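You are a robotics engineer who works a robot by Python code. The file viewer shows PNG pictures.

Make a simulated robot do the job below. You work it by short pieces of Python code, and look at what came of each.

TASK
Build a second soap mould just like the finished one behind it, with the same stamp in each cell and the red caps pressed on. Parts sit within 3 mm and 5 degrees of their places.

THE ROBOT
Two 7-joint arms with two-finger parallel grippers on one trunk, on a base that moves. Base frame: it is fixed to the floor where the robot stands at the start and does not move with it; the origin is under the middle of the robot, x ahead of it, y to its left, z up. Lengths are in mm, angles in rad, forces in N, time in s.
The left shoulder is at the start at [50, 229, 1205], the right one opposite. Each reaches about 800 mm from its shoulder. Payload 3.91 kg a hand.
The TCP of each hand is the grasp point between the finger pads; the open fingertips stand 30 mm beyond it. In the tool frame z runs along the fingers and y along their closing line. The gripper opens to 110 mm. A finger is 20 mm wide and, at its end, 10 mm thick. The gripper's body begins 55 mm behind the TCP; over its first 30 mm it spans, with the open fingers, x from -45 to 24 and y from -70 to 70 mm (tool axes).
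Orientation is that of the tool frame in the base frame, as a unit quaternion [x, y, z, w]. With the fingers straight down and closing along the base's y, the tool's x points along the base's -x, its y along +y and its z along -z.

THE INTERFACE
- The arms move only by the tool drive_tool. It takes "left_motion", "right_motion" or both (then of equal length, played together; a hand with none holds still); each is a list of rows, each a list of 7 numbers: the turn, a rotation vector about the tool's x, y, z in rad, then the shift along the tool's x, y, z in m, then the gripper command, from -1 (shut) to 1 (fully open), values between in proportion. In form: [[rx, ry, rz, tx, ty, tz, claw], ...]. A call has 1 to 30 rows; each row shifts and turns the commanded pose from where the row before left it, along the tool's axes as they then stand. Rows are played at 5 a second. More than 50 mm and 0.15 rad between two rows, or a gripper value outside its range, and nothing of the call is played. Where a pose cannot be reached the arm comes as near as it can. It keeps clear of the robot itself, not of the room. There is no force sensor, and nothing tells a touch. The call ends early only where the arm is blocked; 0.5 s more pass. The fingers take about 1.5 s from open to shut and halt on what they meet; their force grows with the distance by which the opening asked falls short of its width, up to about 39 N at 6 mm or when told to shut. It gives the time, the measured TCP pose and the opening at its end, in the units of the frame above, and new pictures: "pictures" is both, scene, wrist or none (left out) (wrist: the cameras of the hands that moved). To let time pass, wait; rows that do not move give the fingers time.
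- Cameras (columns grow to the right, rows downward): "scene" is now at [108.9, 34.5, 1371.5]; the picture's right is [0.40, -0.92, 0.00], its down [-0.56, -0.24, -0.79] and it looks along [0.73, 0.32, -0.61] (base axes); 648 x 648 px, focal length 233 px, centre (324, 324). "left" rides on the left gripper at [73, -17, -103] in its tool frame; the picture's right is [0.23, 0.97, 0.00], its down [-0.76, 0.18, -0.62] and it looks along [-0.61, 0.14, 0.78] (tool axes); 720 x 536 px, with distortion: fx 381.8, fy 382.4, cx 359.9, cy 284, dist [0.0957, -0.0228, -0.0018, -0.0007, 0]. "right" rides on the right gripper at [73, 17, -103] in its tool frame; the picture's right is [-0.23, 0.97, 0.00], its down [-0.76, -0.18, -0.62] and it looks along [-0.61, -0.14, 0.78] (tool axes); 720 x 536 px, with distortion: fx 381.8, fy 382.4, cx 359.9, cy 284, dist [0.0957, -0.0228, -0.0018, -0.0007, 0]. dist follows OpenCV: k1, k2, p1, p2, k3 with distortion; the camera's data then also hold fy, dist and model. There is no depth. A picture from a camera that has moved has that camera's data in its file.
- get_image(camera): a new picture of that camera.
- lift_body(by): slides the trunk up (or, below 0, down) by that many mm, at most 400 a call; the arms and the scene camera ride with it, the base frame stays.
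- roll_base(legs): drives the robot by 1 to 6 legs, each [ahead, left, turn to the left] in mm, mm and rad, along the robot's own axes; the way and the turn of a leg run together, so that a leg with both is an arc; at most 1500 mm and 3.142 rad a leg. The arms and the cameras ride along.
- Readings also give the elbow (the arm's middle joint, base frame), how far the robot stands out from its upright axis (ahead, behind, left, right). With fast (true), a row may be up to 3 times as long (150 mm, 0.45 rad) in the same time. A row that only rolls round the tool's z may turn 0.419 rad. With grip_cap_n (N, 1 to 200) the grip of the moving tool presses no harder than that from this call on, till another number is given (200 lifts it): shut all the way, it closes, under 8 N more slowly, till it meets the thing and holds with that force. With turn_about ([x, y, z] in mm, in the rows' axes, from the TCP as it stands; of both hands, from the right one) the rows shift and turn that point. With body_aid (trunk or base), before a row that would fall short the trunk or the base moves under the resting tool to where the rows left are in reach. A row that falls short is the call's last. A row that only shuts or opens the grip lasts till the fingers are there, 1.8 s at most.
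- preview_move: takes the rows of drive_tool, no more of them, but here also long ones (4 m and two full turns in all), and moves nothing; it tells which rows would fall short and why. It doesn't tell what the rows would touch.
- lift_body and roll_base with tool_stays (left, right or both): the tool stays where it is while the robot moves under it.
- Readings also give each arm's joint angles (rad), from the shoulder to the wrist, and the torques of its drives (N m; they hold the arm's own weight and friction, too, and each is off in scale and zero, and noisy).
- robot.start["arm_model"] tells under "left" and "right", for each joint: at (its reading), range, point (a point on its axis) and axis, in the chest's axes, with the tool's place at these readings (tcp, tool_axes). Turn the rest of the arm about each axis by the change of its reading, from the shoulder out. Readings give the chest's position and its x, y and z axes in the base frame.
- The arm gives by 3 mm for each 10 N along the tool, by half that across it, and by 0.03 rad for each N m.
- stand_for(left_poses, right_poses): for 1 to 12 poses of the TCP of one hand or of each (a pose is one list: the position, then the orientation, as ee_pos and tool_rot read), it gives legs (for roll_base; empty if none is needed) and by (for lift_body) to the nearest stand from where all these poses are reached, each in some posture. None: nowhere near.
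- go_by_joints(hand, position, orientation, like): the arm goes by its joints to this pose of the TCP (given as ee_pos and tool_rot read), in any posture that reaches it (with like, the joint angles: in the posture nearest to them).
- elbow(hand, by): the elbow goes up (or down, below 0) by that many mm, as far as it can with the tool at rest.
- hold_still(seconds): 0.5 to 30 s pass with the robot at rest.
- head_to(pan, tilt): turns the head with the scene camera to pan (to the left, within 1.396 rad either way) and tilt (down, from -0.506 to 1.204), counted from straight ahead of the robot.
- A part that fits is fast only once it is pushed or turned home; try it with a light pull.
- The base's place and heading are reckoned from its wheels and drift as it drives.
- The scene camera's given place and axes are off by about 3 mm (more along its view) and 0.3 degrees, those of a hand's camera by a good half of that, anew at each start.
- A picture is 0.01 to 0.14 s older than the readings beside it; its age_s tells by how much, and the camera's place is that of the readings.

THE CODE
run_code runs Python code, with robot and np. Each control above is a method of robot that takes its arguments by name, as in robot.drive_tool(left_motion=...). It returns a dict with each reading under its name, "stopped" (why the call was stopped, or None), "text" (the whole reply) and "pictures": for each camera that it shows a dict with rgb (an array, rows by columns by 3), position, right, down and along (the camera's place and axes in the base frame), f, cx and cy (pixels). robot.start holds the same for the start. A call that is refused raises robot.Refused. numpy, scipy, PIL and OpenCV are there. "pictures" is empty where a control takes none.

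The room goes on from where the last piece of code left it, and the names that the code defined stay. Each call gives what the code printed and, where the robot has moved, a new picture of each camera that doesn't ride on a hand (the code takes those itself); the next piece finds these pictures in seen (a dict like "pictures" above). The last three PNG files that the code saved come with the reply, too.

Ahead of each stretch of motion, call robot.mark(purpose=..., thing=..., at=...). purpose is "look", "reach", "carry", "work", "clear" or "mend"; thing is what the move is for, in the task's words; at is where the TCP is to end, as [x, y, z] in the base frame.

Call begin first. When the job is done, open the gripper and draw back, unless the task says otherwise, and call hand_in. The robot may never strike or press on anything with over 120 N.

Request:
begin()

```text
The code runs in /workdir/runs/start0.
time_s: 0.0
left_ee_pos: [355.2, 445.4, 1228.5]
left_tool_rot: [-0.002, 1.0, 0.0, 0.0]
left_width: 110.1
left_joint angles: [0.017, 2.046, 0.272, 1.714, 2.093, -1.759, 0.257]
left_joint torques: [6.07, 11.03, 3.07, -1.54, 0.1, -0.02, 0.0]
left_elbow: [68.3, 502.9, 1351.4]
right_ee_pos: [412.3, 61.7, 1174.0]
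right_tool_rot: [0.0, 1.0, 0.0, 0.0]
right_width: 110.0
right_joint angles: [1.773, 0.03, -1.304, 1.41, -1.407, 1.868, -1.709]
right_joint torques: [12.36, -0.9, 5.79, 0.23, 0.05, 0.34, 0.04]
right_elbow: [353.5, -218.5, 1271.4]
trunk travel left (down, up): [-425.0, 78.0]
robot x, y, heading: [1.5, 0.1, 0.001]
stands out: [457.0, 295.0, 570.0, 295.0]
chest position: [1.4, -0.0, 1204.7]
chest axes: [[1.0, 0.0, 0.0], [0.0, 1.0, 0.0], [0.0, 0.0, 1.0]]
head pan, tilt: [0.408, 0.653]
at 0 s; pictures: scene
```

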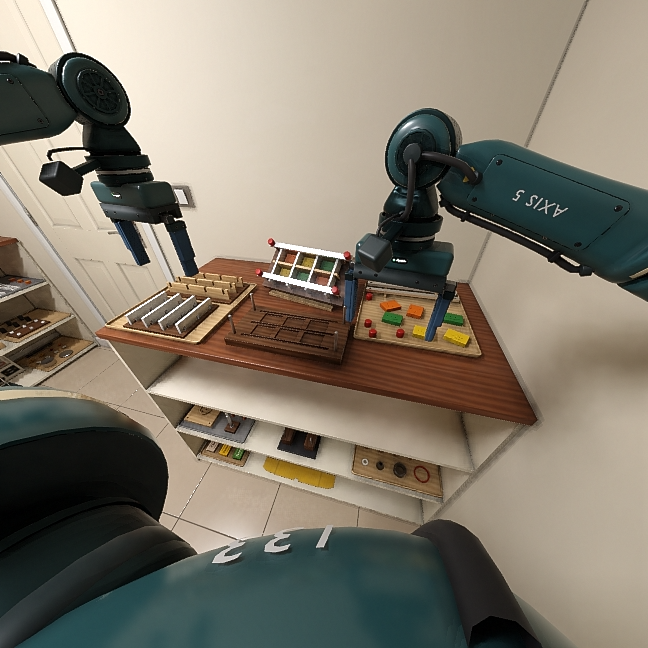

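```python
from PIL import Image
import cv2, json
print(robot.start.keys())
print(robot.start['text'])
print(json.dumps(robot.start['arm_model']) if not isinstance(robot.start['arm_model'],str) else robot.start['arm_model'])
P={}
for c in ['scene','left','right']:
    r=robot.get_image(camera=c)
    p=r['pictures'][c]
    P[c]=p
    print(c,{k:v for k,v in p.items() if k!='rgb'})
Image.fromarray(P['left']['rgb']).save('l.png')
Image.fromarray(P['right']['rgb']).save('r.png')
Image.fromarray(P['scene']['rgb'][220:400,90:500]).resize((1640,720),Image.LANCZOS).save('s.png')
```

```text
dict_keys(['stopped', 'text', 'time_s', 'left_ee_pos', 'left_tool_rot', 'left_width', 'left_joint angles', 'left_joint torques', 'left_elbow', 'right_ee_pos', 'right_tool_rot', 'right_width', 'right_joint angles', 'right_joint torques', 'right_elbow', 'trunk travel left (down, up)', 'robot x, y, heading', 'stands out', 'chest position', 'chest axes', 'head pan, tilt', 'pictures', 'arm_model'])
time_s: 0.0
left_ee_pos: [355.2, 445.4, 1228.5]
left_tool_rot: [-0.002, 1.0, 0.0, 0.0]
left_width: 110.1
left_joint angles: [0.017, 2.046, 0.272, 1.714, 2.093, -1.759, 0.257]
left_joint torques: [6.07, 11.03, 3.07, -1.54, 0.1, -0.02, 0.0]
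left_elbow: [68.3, 502.9, 1351.4]
right_ee_pos: [412.3, 61.7, 1174.0]
right_tool_rot: [0.0, 1.0, 0.0, 0.0]
right_width: 110.0
right_joint angles: [1.773, 0.03, -1.304, 1.41, -1.407, 1.868, -1.709]
right_joint torques: [12.36, -0.9, 5.79, 0.23, 0.05, 0.34, 0.04]
right_elbow: [353.5, -218.5, 1271.4]
trunk travel left (down, up): [-425.0, 78.0]
robot x, y, heading: [1.5, 0.1, 0.001]
stands out: [457.0, 295.0, 570.0, 295.0]
chest position: [1.4, -0.0, 1204.7]
chest axes: [[1.0, 0.0, 0.0], [0.0, 1.0, 0.0], [0.0, 0.0, 1.0]]
head pan, tilt: [0.408, 0.653]
{"left": {"at": [0.0178, 2.0457, 0.27227, 1.71409, 2.09195, -1.75964, 0.25744], "range": [[-1.15192, 2.96706], [-0.40143, 2.56563], [-2.56563, 2.56563], [0.03491, 2.51327], [-2.86234, 2.86234], [-2.00713, 2.00713], [-3.00197, 3.00197]], "point": [[50.0, 164.6, 0.0], [50.0, 229.0, 0.0], [49.2, 311.7, 42.5], [66.7, 502.2, 146.8], [160.5, 495.6, 174.7], [354.3, 444.9, 213.1], [354.3, 444.9, 158.1]], "axis": [[0.0, -1.0, 0.0], [0.9998, 0.0, 0.0177], [0.0081, -0.8893, -0.4572], [0.2841, 0.4404, -0.8517], [-0.9501, 0.2487, -0.1883], [-0.2532, -0.9674, -0.0001], [-0.0005, 0.0001, 1.0]], "slides": [false, false, false, false, false, false, false], "tcp": [354.4, 444.9, 23.1], "tool_axes": [[-1.0, -0.0014, -0.0005], [-0.0014, 1.0, -0.0001], [0.0005, -0.0001, -1.0]]}, "right": {"at": [1.77413, 0.02967, -1.30411, 1.41005, -1.40621, 1.86803, -1.70833], "range": [[-1.15192, 2.96706], [-0.40143, 2.56563], [-2.56563, 2.56563], [0.03491, 2.51327], [-2.86234, 2.86234], [-2.00713, 2.00713], [-3.00197, 3.00197]], "point": [[50.0, -164.6, 0.0], [50.0, -229.0, 0.0], [141.0, -231.8, 18.8], [353.0, -218.9, 67.8], [385.0, -131.7, 99.1], [411.9, 61.5, 158.8], [412.0, 61.5, 103.8]], "axis": [[0.0, -1.0, 0.0], [0.2019, 0.0, -0.9794], [0.979, -0.0297, 0.2018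], [-0.2024, -0.2635, 0.9432], [0.1318, 0.947, 0.2928], [-0.9904, 0.138, -0.0004], [0.0004, 0.0, -1.0]], "slides": [false, false, false, false, false, false, false], "tcp": [412.0, 61.5, -31.2], "tool_axes": [[-1.0, 0.0009, -0.0004], [0.0009, 1.0, 0.0], [0.0004, 0.0, -1.0]]}}
scene {'position': array([ 108.9,   34.5, 1371.5]), 'right': array([ 0.3976, -0.9176,  0.    ]), 'down': array([-0.5571, -0.2414, -0.7946]), 'along': array([ 0.7291,  0.3159, -0.6071]), 'f': 232.8, 'cx': 324.0, 'cy': 324.0, 'age_s': 0.084}
left {'position': array([ 282.2,  427.9, 1330.9]), 'right': array([-2.287e-01,  9.735e-01,  1.000e-04]), 'down': array([0.7612, 0.1787, 0.6234]), 'along': array([ 0.6068,  0.1427, -0.782 ]), 'f': 381.8, 'cx': 359.9, 'cy': 284.0, 'fy': 382.4, 'dist': array([ 0.0957, -0.0228, -0.0018, -0.0007,  0.    ]), 'model': 'radial', 'age_s': 0.101}
right {'position': array([ 339.1,   77.9, 1277. ]), 'right': array([2.277e-01, 9.737e-01, 7.000e-04]), 'down': array([ 0.7609, -0.1784,  0.6238]), 'along': array([ 0.6076, -0.1415, -0.7815]), 'f': 381.8, 'cx': 359.9, 'cy': 284.0, 'fy': 382.4, 'dist': array([ 0.0957, -0.0228, -0.0018, -0.0007,  0.    ]), 'model': 'radial', 'age_s': 0.083}
at 0 s; pictures: l.png, r.png, s.png
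```

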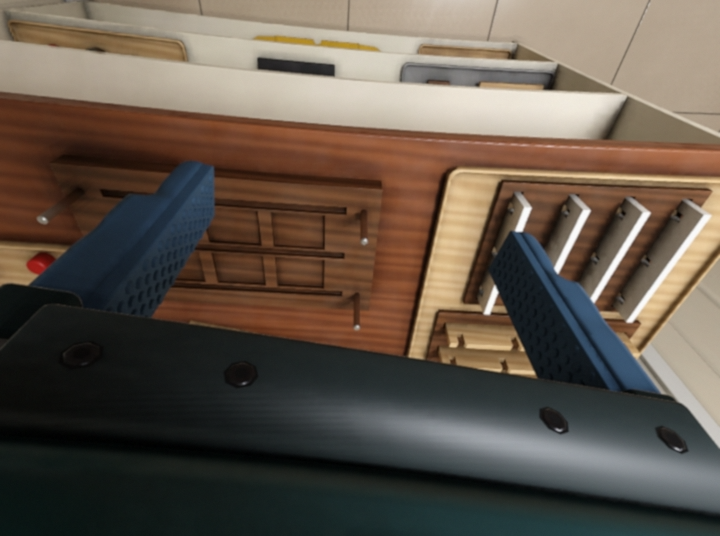

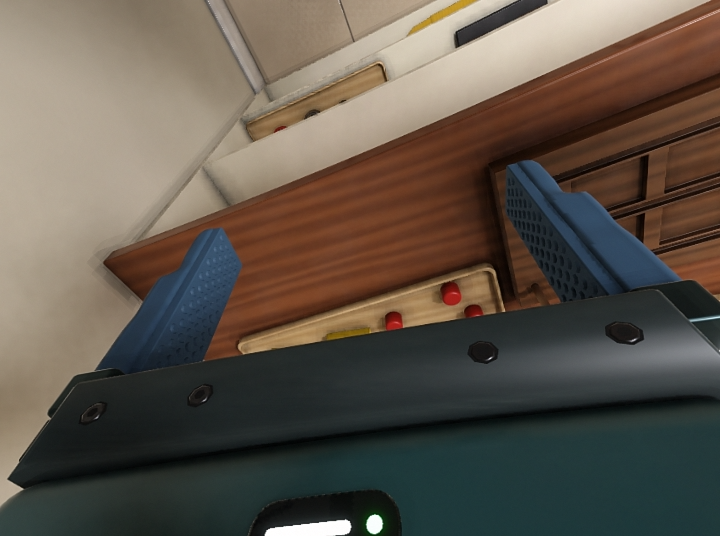

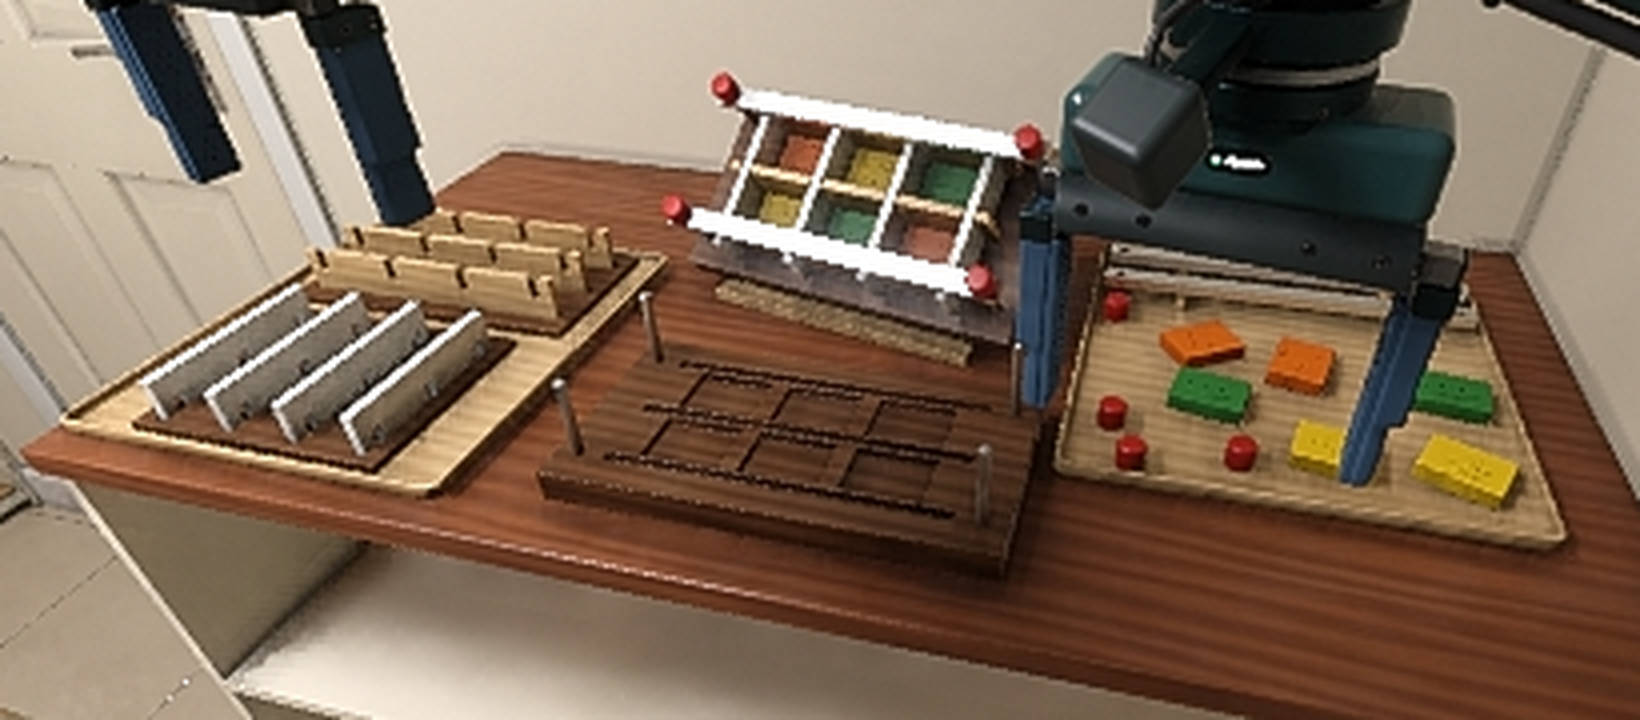

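```python
from scipy.spatial.transform import Rotation as Rot
from scipy.optimize import least_squares
np.set_printoptions(precision=2,suppress=True,linewidth=160)
def Kd(p):
    K=np.array([[p['f'],0,p['cx']],[0,p.get('fy',p['f']),p['cy']],[0,0,1.]])
    return K,np.array(p.get('dist',np.zeros(5)),float)
def Rc(p):
    M=np.array([p['right'],p['down'],p['along']],float)
    U,_,V=np.linalg.svd(M); return U@V
def ray(p,uv):
    K,d=Kd(p)
    uv=np.array(uv,float).reshape(-1,1,2)
    n=cv2.undistortPointsIter(uv,K,d,None,None,(cv2.TERM_CRITERIA_COUNT|cv2.TERM_CRITERIA_EPS,50,1e-9)).reshape(-1,2)
    v=np.c_[n,np.ones(len(n))]@Rc(p)
    return v/np.linalg.norm(v,axis=1)[:,None]
def onz(p,uv,z):
    v=ray(p,uv); o=np.array(p['position'],float)
    return np.squeeze(o+v*((z-o[2])/v[:,2])[:,None])
def proj(p,X):
    K,d=Kd(p)
    X=np.array(X,float).reshape(-1,3)
    c=(X-p['position'])@Rc(p).T
    uv,_=cv2.projectPoints(c,np.zeros(3),np.zeros(3),K,d)
    return np.squeeze(uv.reshape(-1,2))
def tri(obs):
    A=np.zeros((3,3));b=np.zeros(3)
    for p,uv in obs:
        v=ray(p,uv)[0];M=np.eye(3)-np.outer(v,v);A+=M;b+=M@p['position']
    X=np.linalg.solve(A,b)
    return X,[np.round(proj(p,X)-uv,1) for p,uv in obs]
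def crop(p,x0,y0,x1,y1,s,name,step=None,gamma=1.0,pts=None,segs=None):
    im=p['rgb'][y0:y1,x0:x1]
    if gamma!=1: im=(255*(im/255.)**gamma).astype(np.uint8)
    im=cv2.resize(im,None,fx=s,fy=s,interpolation=cv2.INTER_CUBIC).copy()
    step=step or (10 if s>=6 else 20)
    for x in range((x0+step-1)//step*step,x1,step):
        X=int((x-x0+.5)*s); cv2.line(im,(X,0),(X,8),(0,255,255),1); cv2.putText(im,str(x),(X-12,20),0,0.4,(0,255,255),1)
    for y in range((y0+step-1)//step*step,y1,step):
        Y=int((y-y0+.5)*s); cv2.line(im,(0,Y),(8,Y),(0,255,255),1); cv2.putText(im,str(y),(10,Y+4),0,0.4,(0,255,255),1)
    f=lambda q:(int(round((q[0]-x0+.5)*s)),int(round((q[1]-y0+.5)*s)))
    if pts is not None:
        for q in np.array(pts).reshape(-1,2): cv2.drawMarker(im,f(q),(0,255,0),cv2.MARKER_CROSS,9,1)
    if segs is not None:
        for sg in segs:
            for a,b in zip(sg[:-1],sg[1:]): cv2.line(im,f(a),f(b),(0,255,0),1,cv2.LINE_AA)
    Image.fromarray(im).save(name)
P0=dict(P)
crop(P['scene'],240,225,370,375,8,'a.png',gamma=.8)
crop(P['left'],20,140,400,350,4,'b.png',gamma=.7)
crop(P['left'],400,150,720,390,4,'c.png',gamma=.8)
```

```text
at 0 s; pictures: a.png, b.png, c.png
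```

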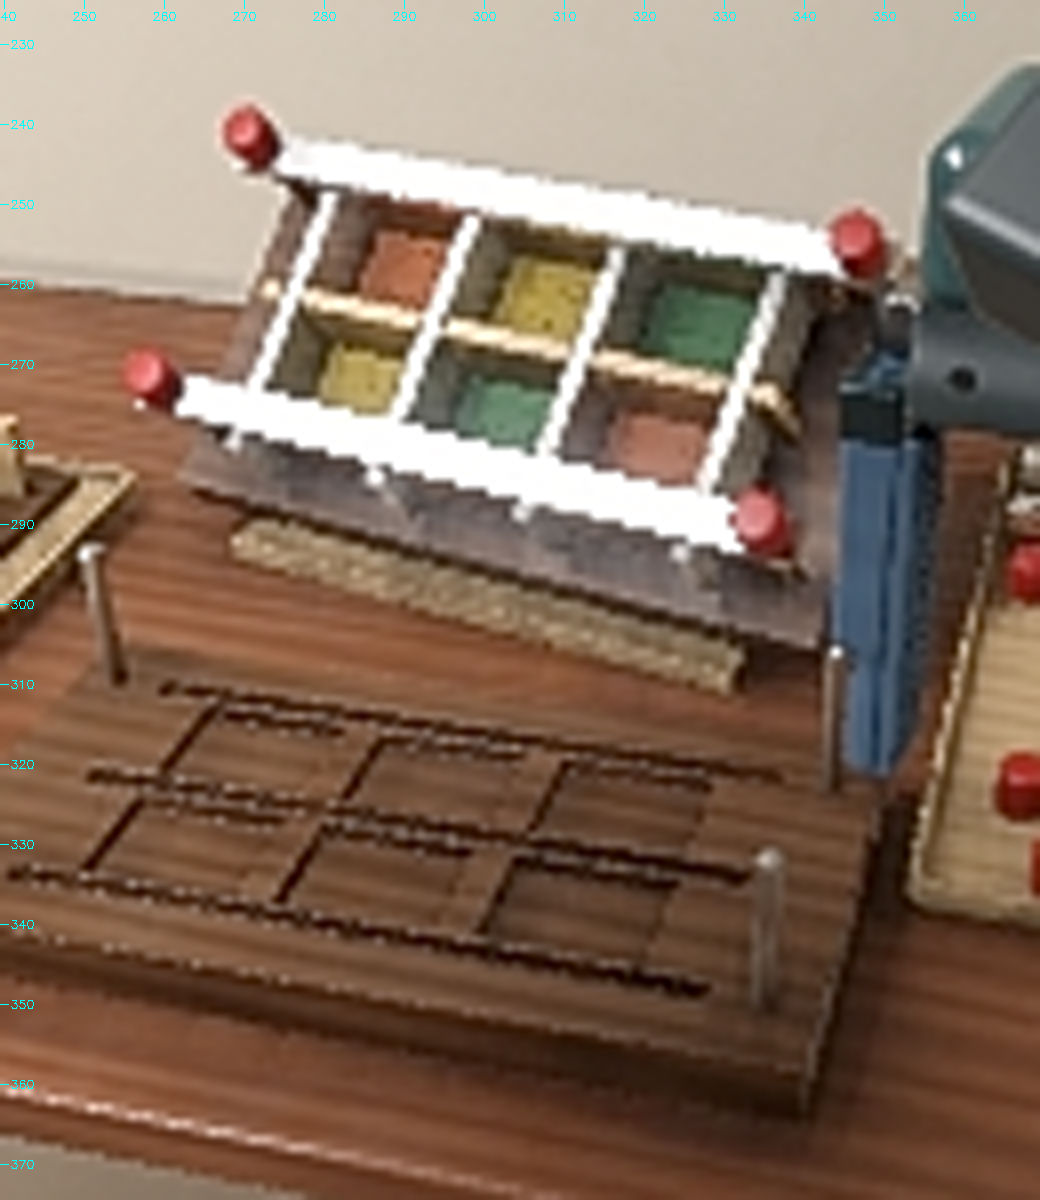

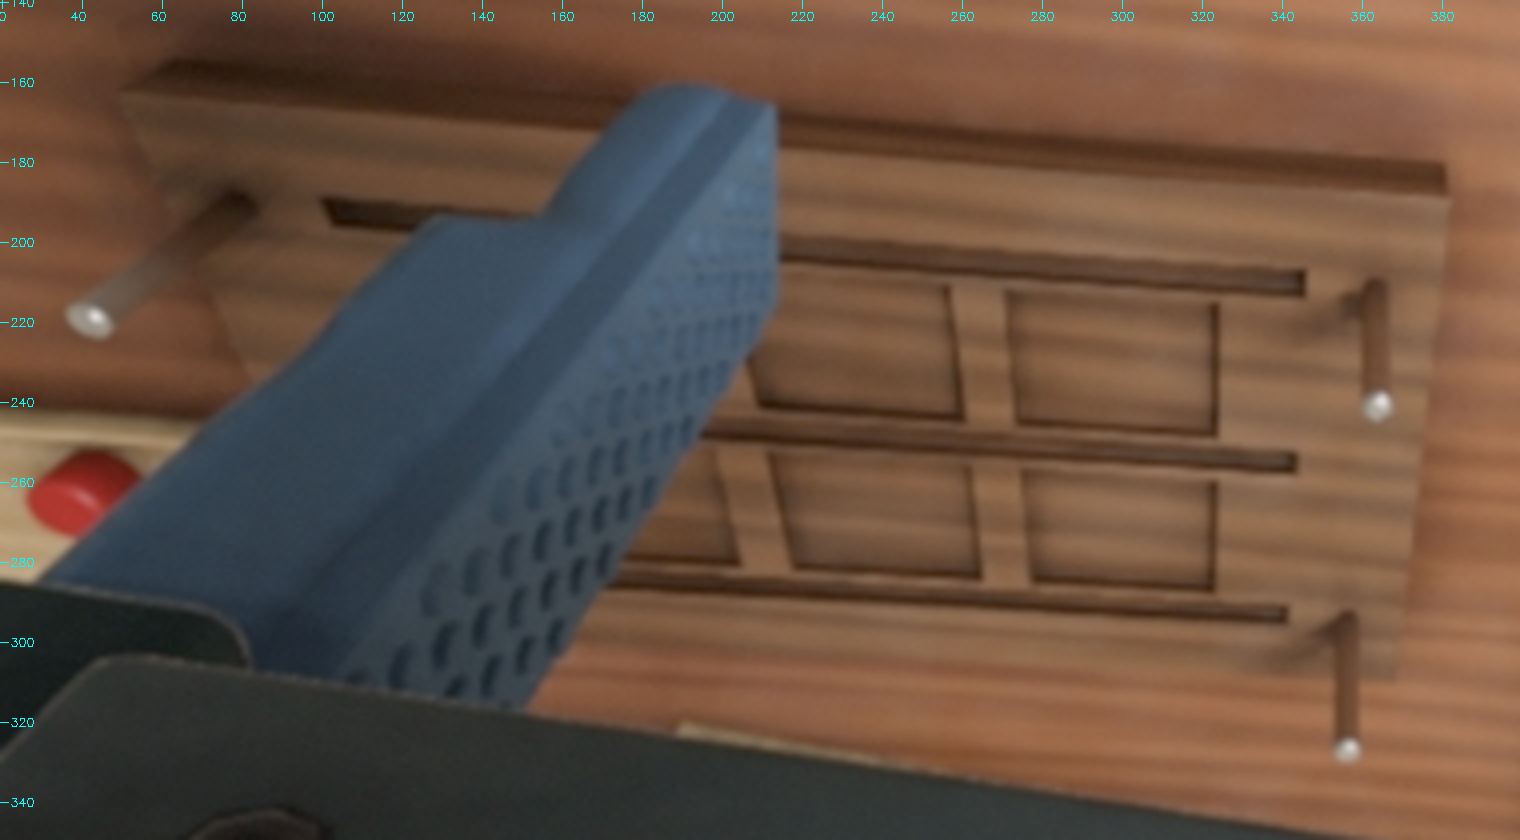

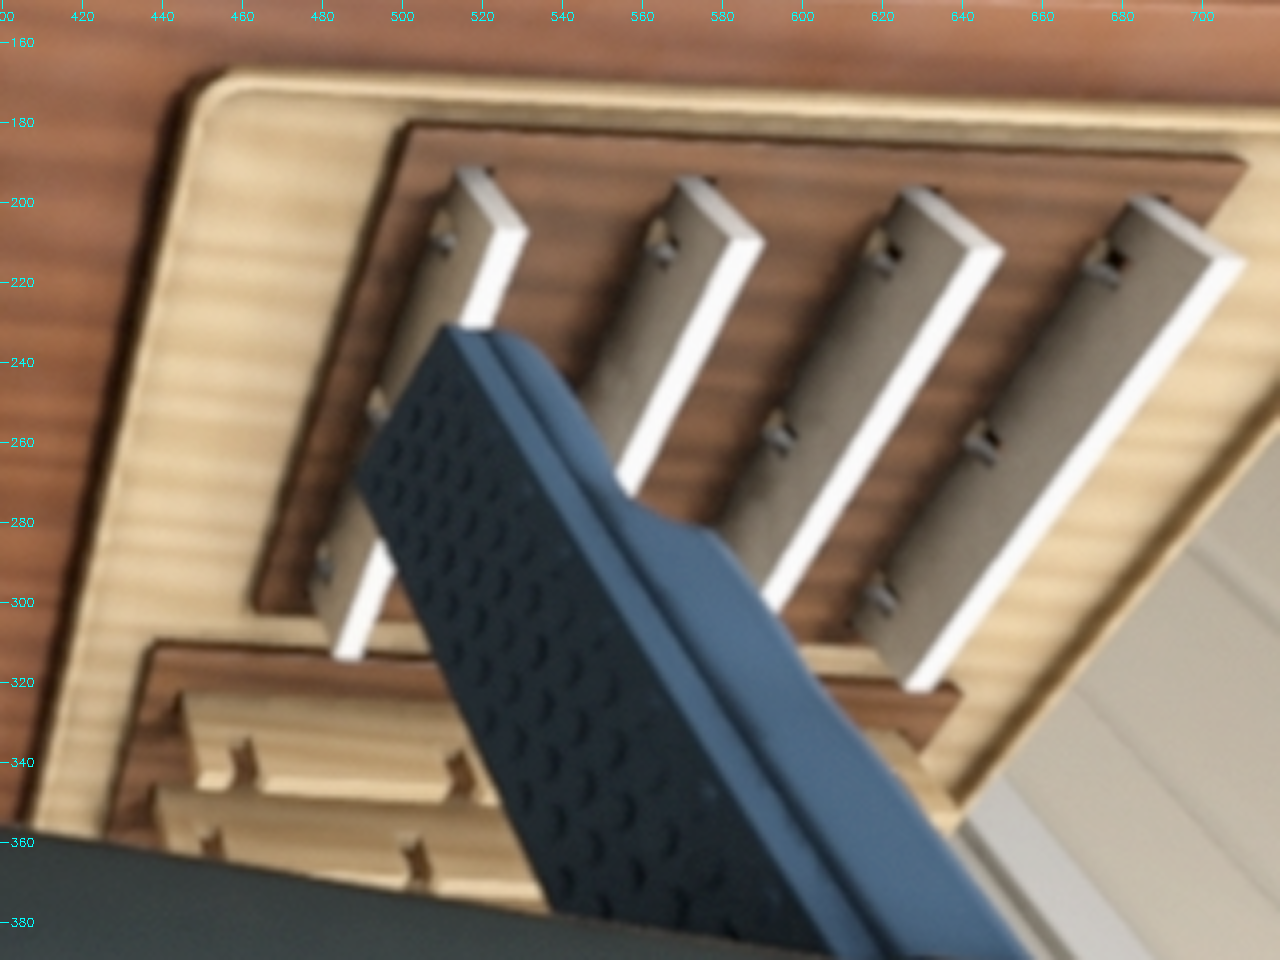

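```python
crop(P['scene'],95,260,265,360,8,'a.png',gamma=.8)
crop(P['scene'],340,265,490,365,9,'b.png',gamma=.8)
crop(P['right'],420,60,720,340,4,'c.png',gamma=.6)
S,L,Rr=P['scene'],P['left'],P['right']
print(tri([(S,(250.8,293.5)),(L,(356.3,326.7))]))
print(tri([(S,(335.5,331.7)),(L,(42,219))]))
print(tri([(S,(229.7,316)),(L,(364,240.7))]))
print(tri([(S,(254,309.5)),(L,(356,294.5))]))
print(tri([(S,(340.3,357.8)),(L,(49.5,162))]))
```

```text
(array([ 601.49,  498.12, 1004.42]), [array([-0.2,  0.3]), array([-0.3,  0.7])])
(array([ 528.69,  185.97, 1006.01]), [array([-0.2,  0.4]), array([-0.6,  1.1])])
(array([ 483.54,  479.22, 1000.84]), [array([-0.1,  0.2]), array([-0.3,  0.5])])
(array([599.51, 497.03, 946.34]), [array([-0.1,  0.1]), array([-0.1,  0.3])])
(array([505.88, 162.94, 943.87]), [array([-0.5,  0.8]), array([-1.2,  2.1])])
at 0 s; pictures: a.png, b.png, c.png
```

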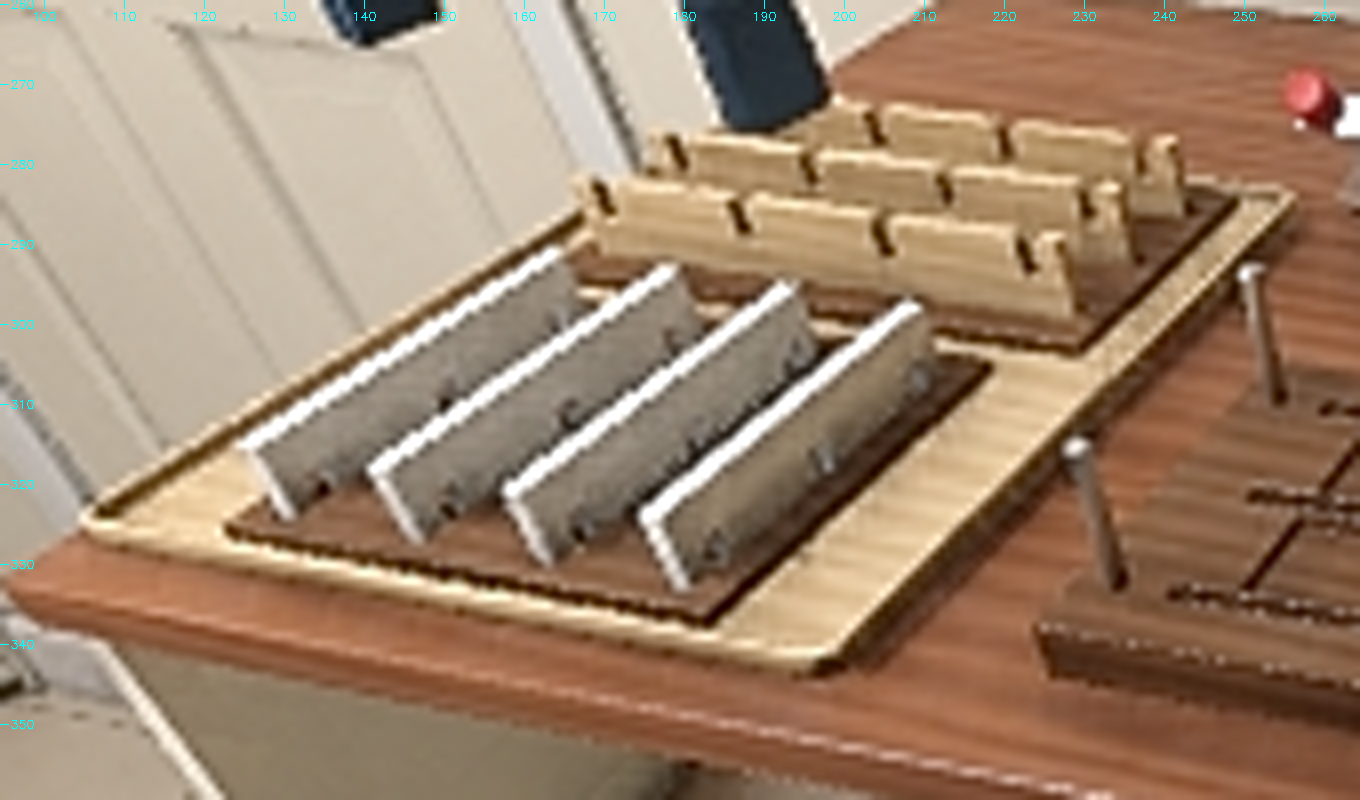

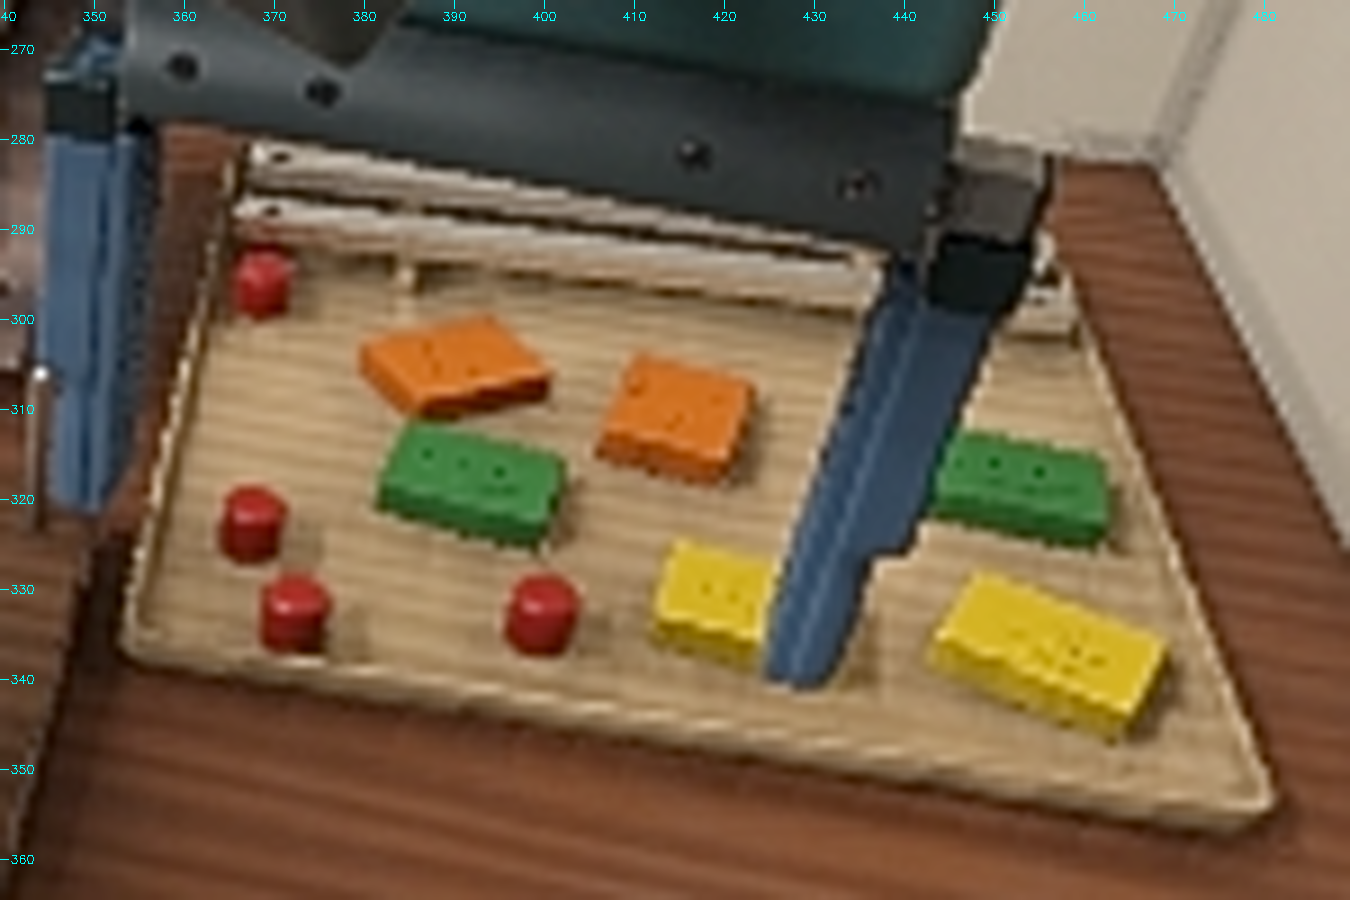

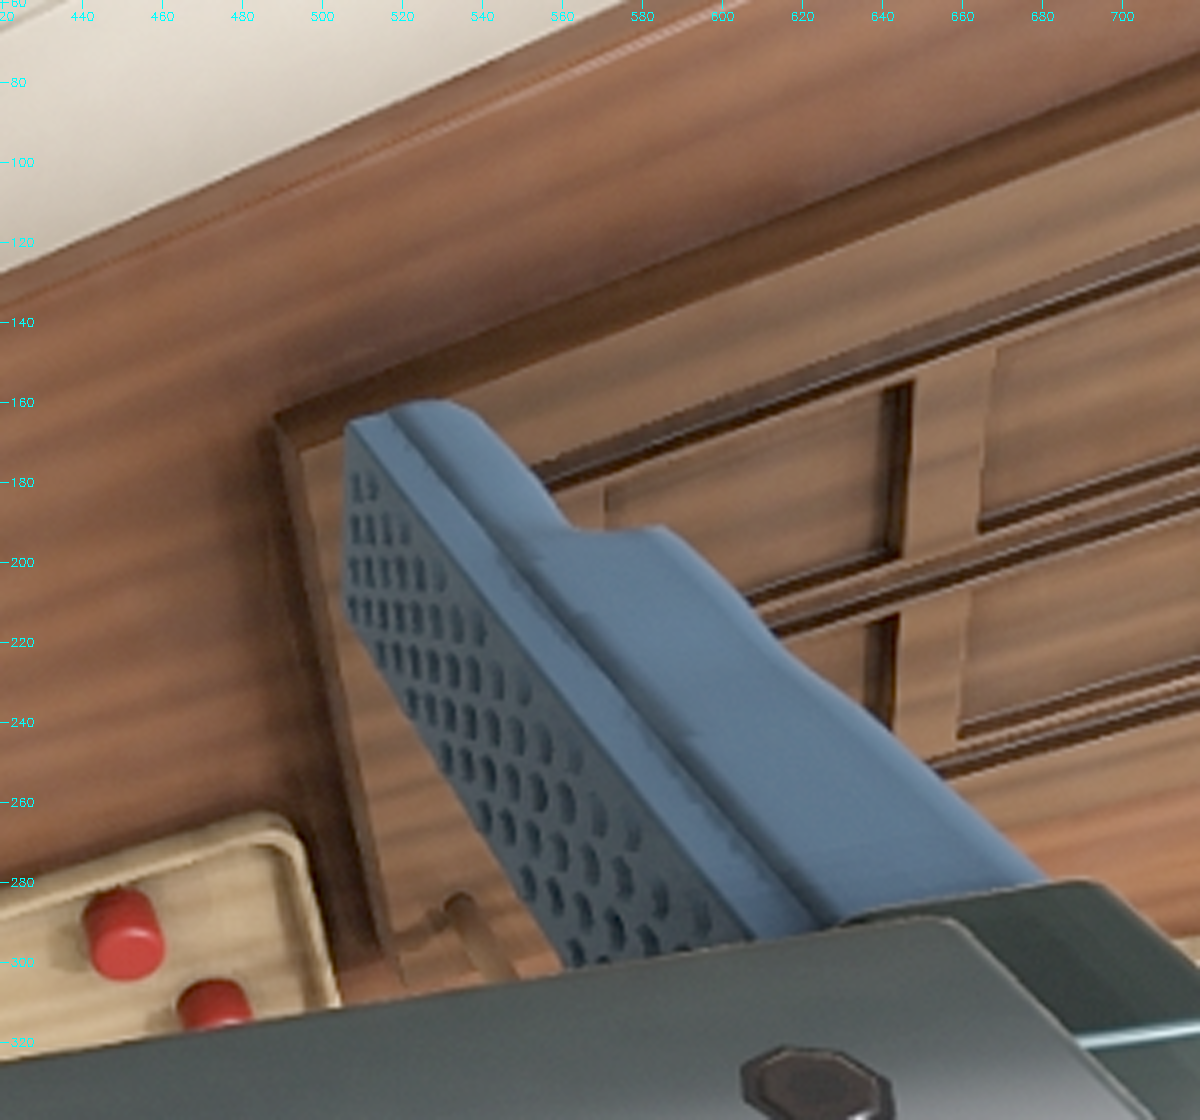

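```python
print('corner', tri([(S,(340.3,357.8)),(L,(49.5,162)),(Rr,(494.3,172.5))]))
print('corner bottom', tri([(S,(339.8,363.5)),(L,(63,154.5)),(Rr,(488,163.5))]))
print('post', tri([(S,(343.3,322.5)),(Rr,(534,286.5))]))
print('pocket', tri([(L,(208.7,241.3)),(Rr,(663.5,192.5))]))
print('white', tri([(S,(175.8,323.8)),(L,(527.5,206.7))]),tri([(S,(125,315.5)),(L,(706.5,214))]),tri([(S,(163.7,291)),(L,(629,322))]),tri([(S,(208.2,297.3)),(L,(486,314.3))]))
print('wood', tri([(S,(226,288.7)),(L,(448.5,344))]))
print('cap', tri([(S,(372.3,330.5)),(Rr,(451,298))]))
for uv in [(258,271),(334.3,289),(270,240.5),(346.3,254)]: print(ray(S,uv))
def ortho(p,z,o,ang,ur,vr,s=2):
    # u axis: to the right in the picture, v: up in the picture (away from the robot)
    ev=np.array([np.cos(ang),np.sin(ang)]);eu=np.array([np.sin(ang),-np.cos(ang)])
    us=np.arange(ur[0],ur[1],1/s);vs=np.arange(vr[1],vr[0],-1/s)
    U,V=np.meshgrid(us,vs)
    X=np.stack([o[0]+U*eu[0]+V*ev[0],o[1]+U*eu[1]+V*ev[1],np.full(U.shape,z)],-1)
    c=(X-p['position'])@Rc(p).T
    K,d=Kd(p);x=c[...,0]/c[...,2];y=c[...,1]/c[...,2];r2=x*x+y*y
    k=1+d[0]*r2+d[1]*r2*r2
    xd=x*k+2*d[2]*x*y+d[3]*(r2+2*x*x);yd=y*k+d[2]*(r2+2*y*y)+2*d[3]*x*y
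    mx=(K[0,0]*xd+K[0,2]);my=(K[1,1]*yd+K[1,2]);bad=(c[...,2]<=0)|(r2>3);mx[bad]=-9
    return cv2.remap(p['rgb'],mx.astype(np.float32),my.astype(np.float32),cv2.INTER_CUBIC)
def orthosave(p,z,o,ang,ur,vr,s,name,step=20,gamma=1,pts=None):
    im=ortho(p,z,o,ang,ur,vr,s)
    if gamma!=1: im=(255*(im/255.)**gamma).astype(np.uint8)
    im=im.copy()
    for u in range(int(np.ceil(ur[0]/step))*step,int(ur[1]),step):
        X=int(round((u-ur[0])*s));cv2.line(im,(X,0),(X,8),(0,255,255),1);cv2.putText(im,str(u),(X-12,20),0,0.4,(0,255,255),1)
    for v in range(int(np.ceil(vr[0]/step))*step,int(vr[1]),step):
        Y=int(round((vr[1]-v)*s));cv2.line(im,(0,Y),(8,Y),(0,255,255),1);cv2.putText(im,str(v),(10,Y+4),0,0.4,(0,255,255),1)
    if pts is not None:
        for u,v in pts: cv2.drawMarker(im,(int(round((u-ur[0])*s)),int(round((vr[1]-v)*s))),(0,255,0),cv2.MARKER_CROSS,9,1)
    if name: Image.fromarray(im).save(name)
    return im
O=np.array([565.,342.]);ANG=np.radians(8.7)
orthosave(L,944,O,ANG,(-200,200),(-110,110),4,'a.png',gamma=.7)
orthosave(S,944,O,ANG,(-520,560),(-160,330),1.5,'b.png',step=50,gamma=.8)
orthosave(Rr,944,O,ANG,(-100,300),(-110,110),4,'c.png',gamma=.7);
```

```text
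corner (array([504.02, 163.21, 944.51]), [array([-0.9,  1.1]), array([-1.8,  0.6]), array([0.1, 2.6])])
corner bottom (array([504.26, 163.44, 923.1 ]), [array([-0.7,  1.1]), array([-1.8,  0.6]), array([0.5, 2.5])])
post (array([628.03, 197.4 , 963.12]), [array([0.2, 0.1]), array([ 0.9, -0. ])])
pocket (array([561.96, 310.42, 940.64]), [array([ 0.1, -0.9]), array([0.2, 1.2])])
white (array([428.94, 641.64, 962.65]), [array([-0.4,  0.2]), array([-0.9,  0.9])]) (array([398.94, 821.04, 961.66]), [array([-0.2,  0. ]), array([-0.5,  0.3])]) (array([550.75, 847.18, 962.23]), [array([-0.1,  0. ]), array([-0.2,  0.2])]) (array([578.26, 665.5 , 964.49]), [array([-0.,  0.]), array([-0. ,  0.1])])
wood (array([630.46, 631.76, 977.72]), [array([-0.2,  0.2]), array([-0.3,  0.6])])
cap (array([622.49, 111.62, 965.35]), [array([-0.2, -0. ]), array([-0.4,  0.2])])
[[ 0.7   0.59 -0.4 ]]
[[ 0.82  0.31 -0.48]]
[[ 0.77  0.57 -0.3 ]]
[[ 0.89  0.29 -0.35]]
at 0 s; pictures: a.png, b.png, c.png
```

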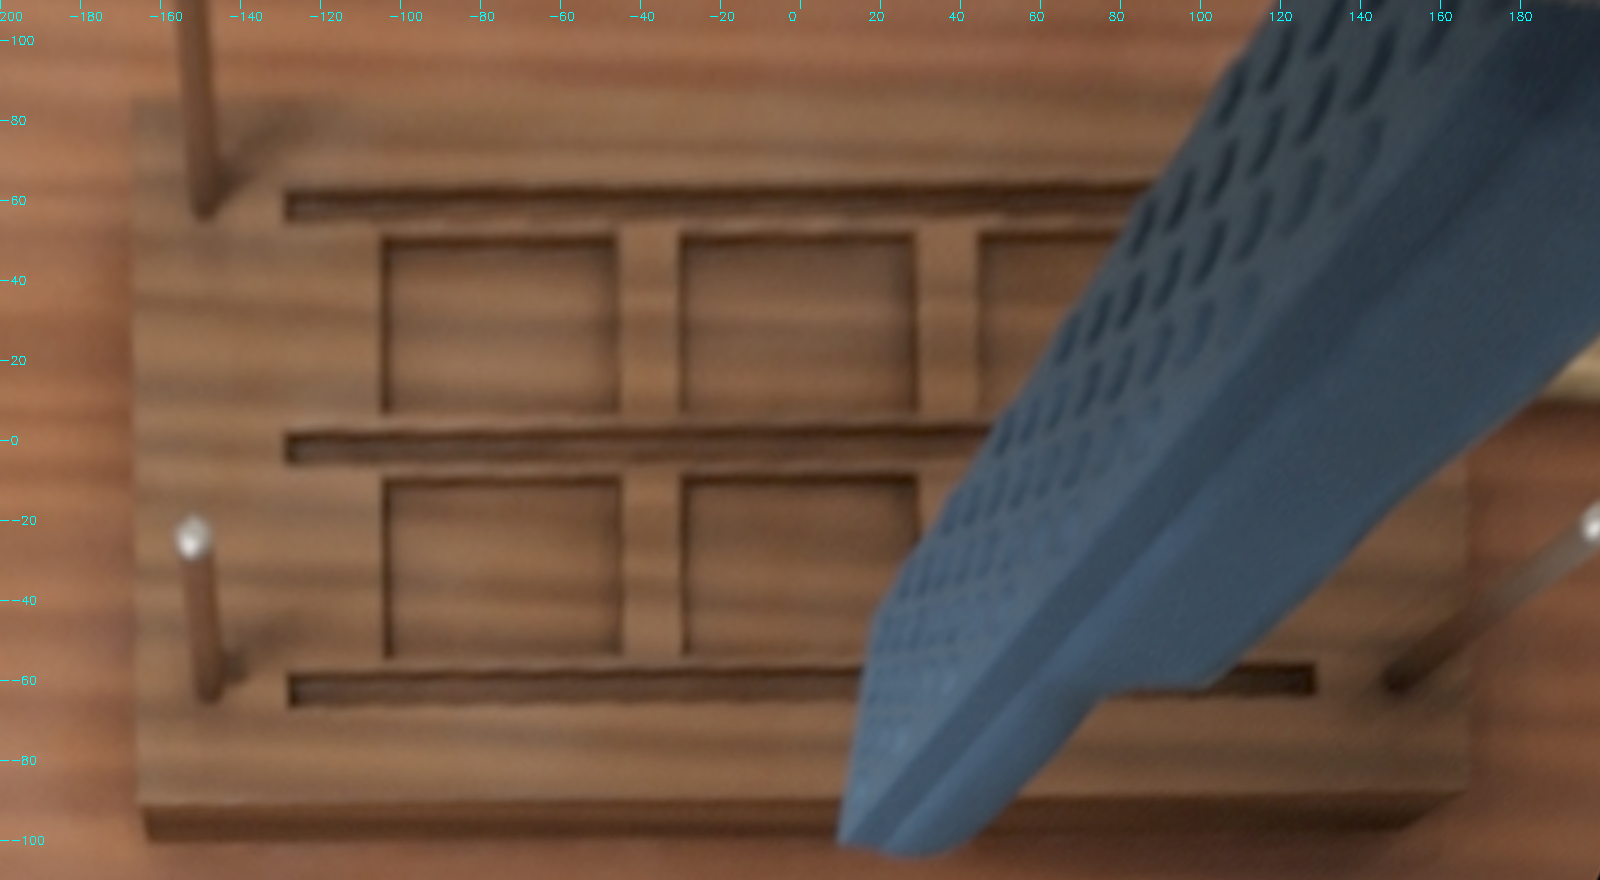

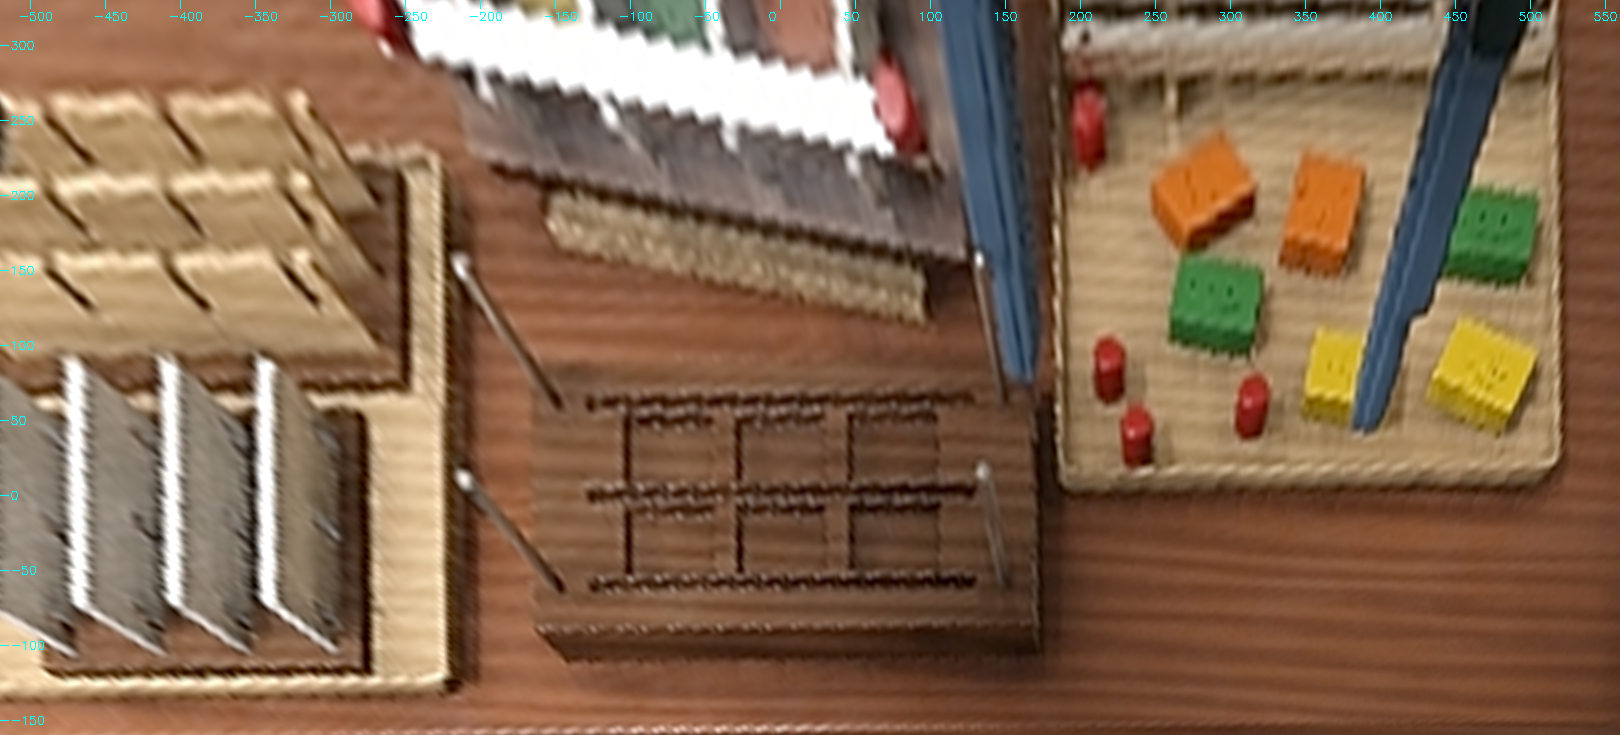

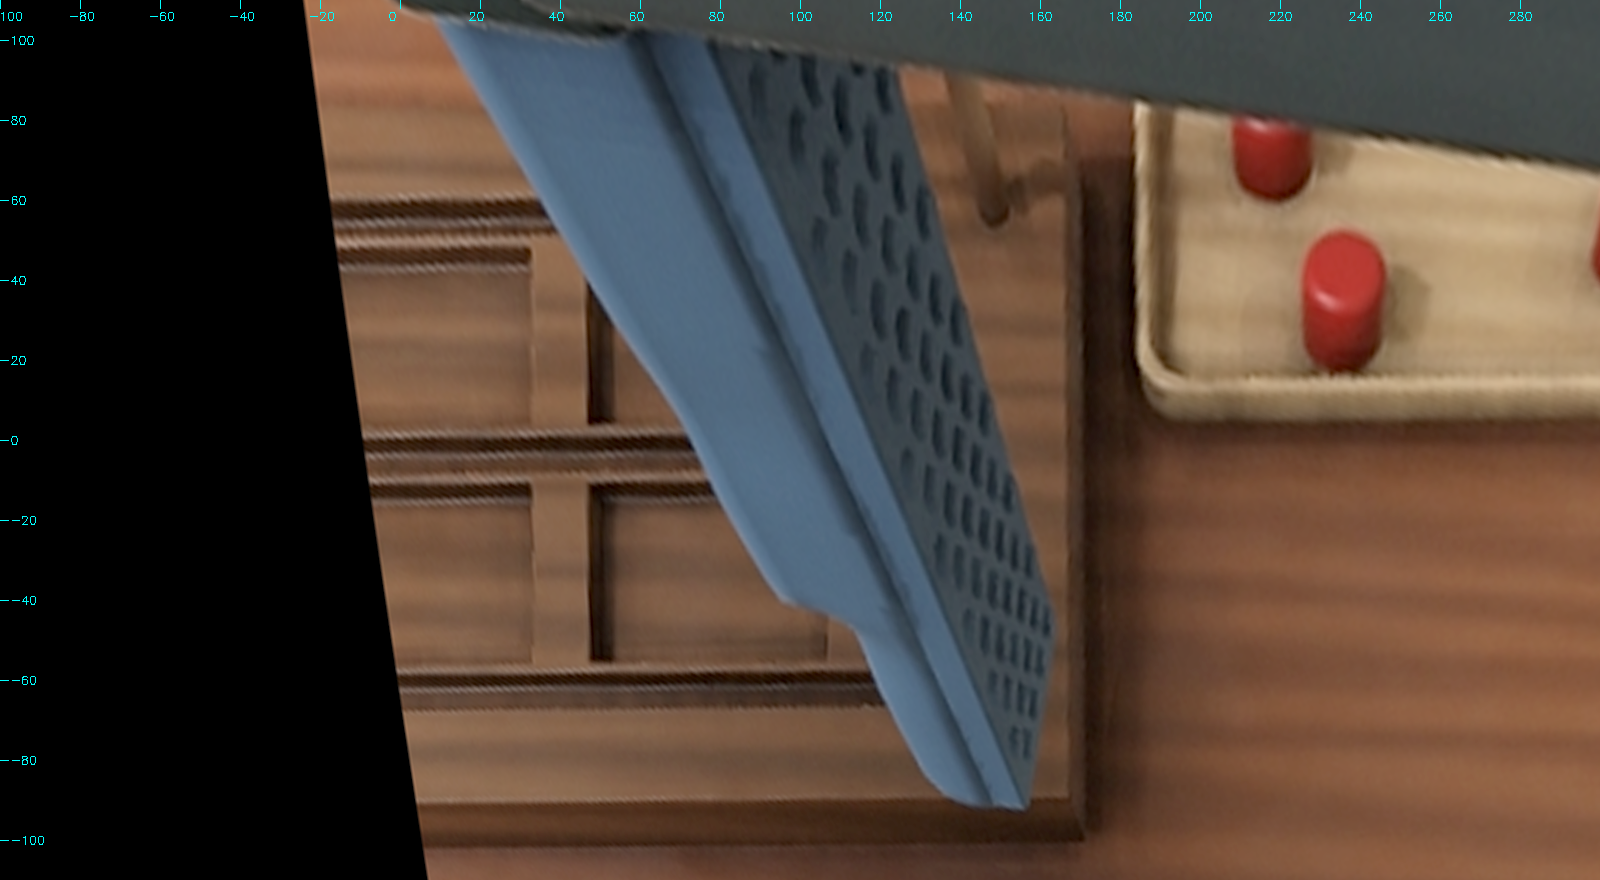

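```python
ANG=np.radians(9.1)
def W(u,v,z,o=None,ang=None):
    o=O if o is None else o; ang=ANG if ang is None else ang
    return np.array([o[0]+u*np.sin(ang)+v*np.cos(ang),o[1]-u*np.cos(ang)+v*np.sin(ang),z])
def UV(X,o=None,ang=None):
    o=O if o is None else o; ang=ANG if ang is None else ang
    X=np.array(X,float);d=X[...,:2]-o
    return np.stack([d[...,0]*np.sin(ang)-d[...,1]*np.cos(ang),d[...,0]*np.cos(ang)+d[...,1]*np.sin(ang),X[...,2]],-1)
for z in (940,950,960,970):
    a=UV(onz(S,[(369.5,287.8),(455,297.5),(370.5,282)],z));print(z,a.tolist(),np.linalg.norm(a[0]-a[1]))
print('table edge',UV(onz(S,[(97,332),(230,359),(533,422)],922)))
print('floor corner',UV(onz(S,[(200,460),(420,523)],0)),UV(onz(S,[(200,460),(420,523)],60)))
print('back',UV(onz(S,[(215,258),(467,283)],922)))
def Rdown(yaw,tilt=0,roll=0):
    # yaw 0: camera toward the robot, closing along base y ; tilt>0 leans the fingers forward (about tool y)
    return Rot.from_euler('z',yaw)*Rot.from_quat([0,1,0,0])*Rot.from_euler('y',-tilt)*Rot.from_euler('x',roll)
print(Rdown(0,0.3).as_matrix())
pose=lambda X,R:list(map(float,X))+list(map(float,R.as_quat()))
for nm,ps in [('bar',[pose(W(350,320,975),Rdown(ANG+np.pi/2))]),('bar-',[pose(W(350,320,975),Rdown(ANG-np.pi/2))]),
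   ('stamps',[pose(W(480,170,960),Rdown(ANG)),pose(W(280,200,960),Rdown(ANG)),pose(W(-75,30,975),Rdown(ANG)),pose(W(-75,-30,975),Rdown(ANG))])]:
    r=robot.stand_for(right_poses=ps);print(nm,r['text'])
r=robot.stand_for(left_poses=[pose(W(-404,208,990),Rdown(ANG-np.pi/2)),pose(W(0,60,990),Rdown(ANG-np.pi/2)),pose(W(112,0,990),Rdown(ANG))]);print(r['text'])
crop(S,100,330,560,648,3,'a.png',gamma=.8)
```

```text
940 [[204.17340559346752, 312.7766400661125, 940.0], [508.33610079255084, 316.19374398787903, 940.0], [203.3968094802282, 362.0530127625671, 940.0]] 304.18188925375324
950 [[204.80655612666956, 293.963901178373, 950.0], [501.9202896757163, 297.3018138157418, 950.0], [204.04795760585753, 342.0982953650604, 950.0]] 297.1324827820557
960 [[205.4397066598716, 275.1511622906336, 960.0], [495.5044785588816, 278.40988364360453, 960.0], [204.6991057314869, 322.14357796755377, 960.0]] 290.083076310358
970 [[206.07285719307362, 256.3384234028941, 970.0], [489.08866744204687, 259.51795347146725, 970.0], [205.3502538571163, 302.1888605700471, 970.0]] 283.03366983866033
table edge [[-573.51 -138.8   922.  ]
 [-118.2  -139.23  922.  ]
 [ 583.06 -143.63  922.  ]]
floor corner [[-568.53 -122.06    0.  ]
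 [ 584.78 -105.47    0.  ]] [[-533.53 -138.55   60.  ]
 [ 569.32 -122.69   60.  ]]
back [[-584.1   467.2   922.  ]
 [ 589.49  487.69  922.  ]]
[[-0.96  0.    0.3 ]
 [ 0.    1.    0.  ]
 [-0.3   0.   -0.96]]
bar legs: [[150.0, 75.0, 0.0], [0.0, 0.0, 1.047]]
by: 0.0
bar- legs: [[150.0, 75.0, 0.0], [0.0, 0.0, 1.047]]
by: 0.0
stamps legs: [[150.0, 75.0, 0.0], [0.0, 0.0, 1.047]]
by: 0.0
legs: [[75.0, 375.0, 0.0], [0.0, 0.0, -0.524]]
by: 0.0
at 0 s; pictures: scene, a.png
```

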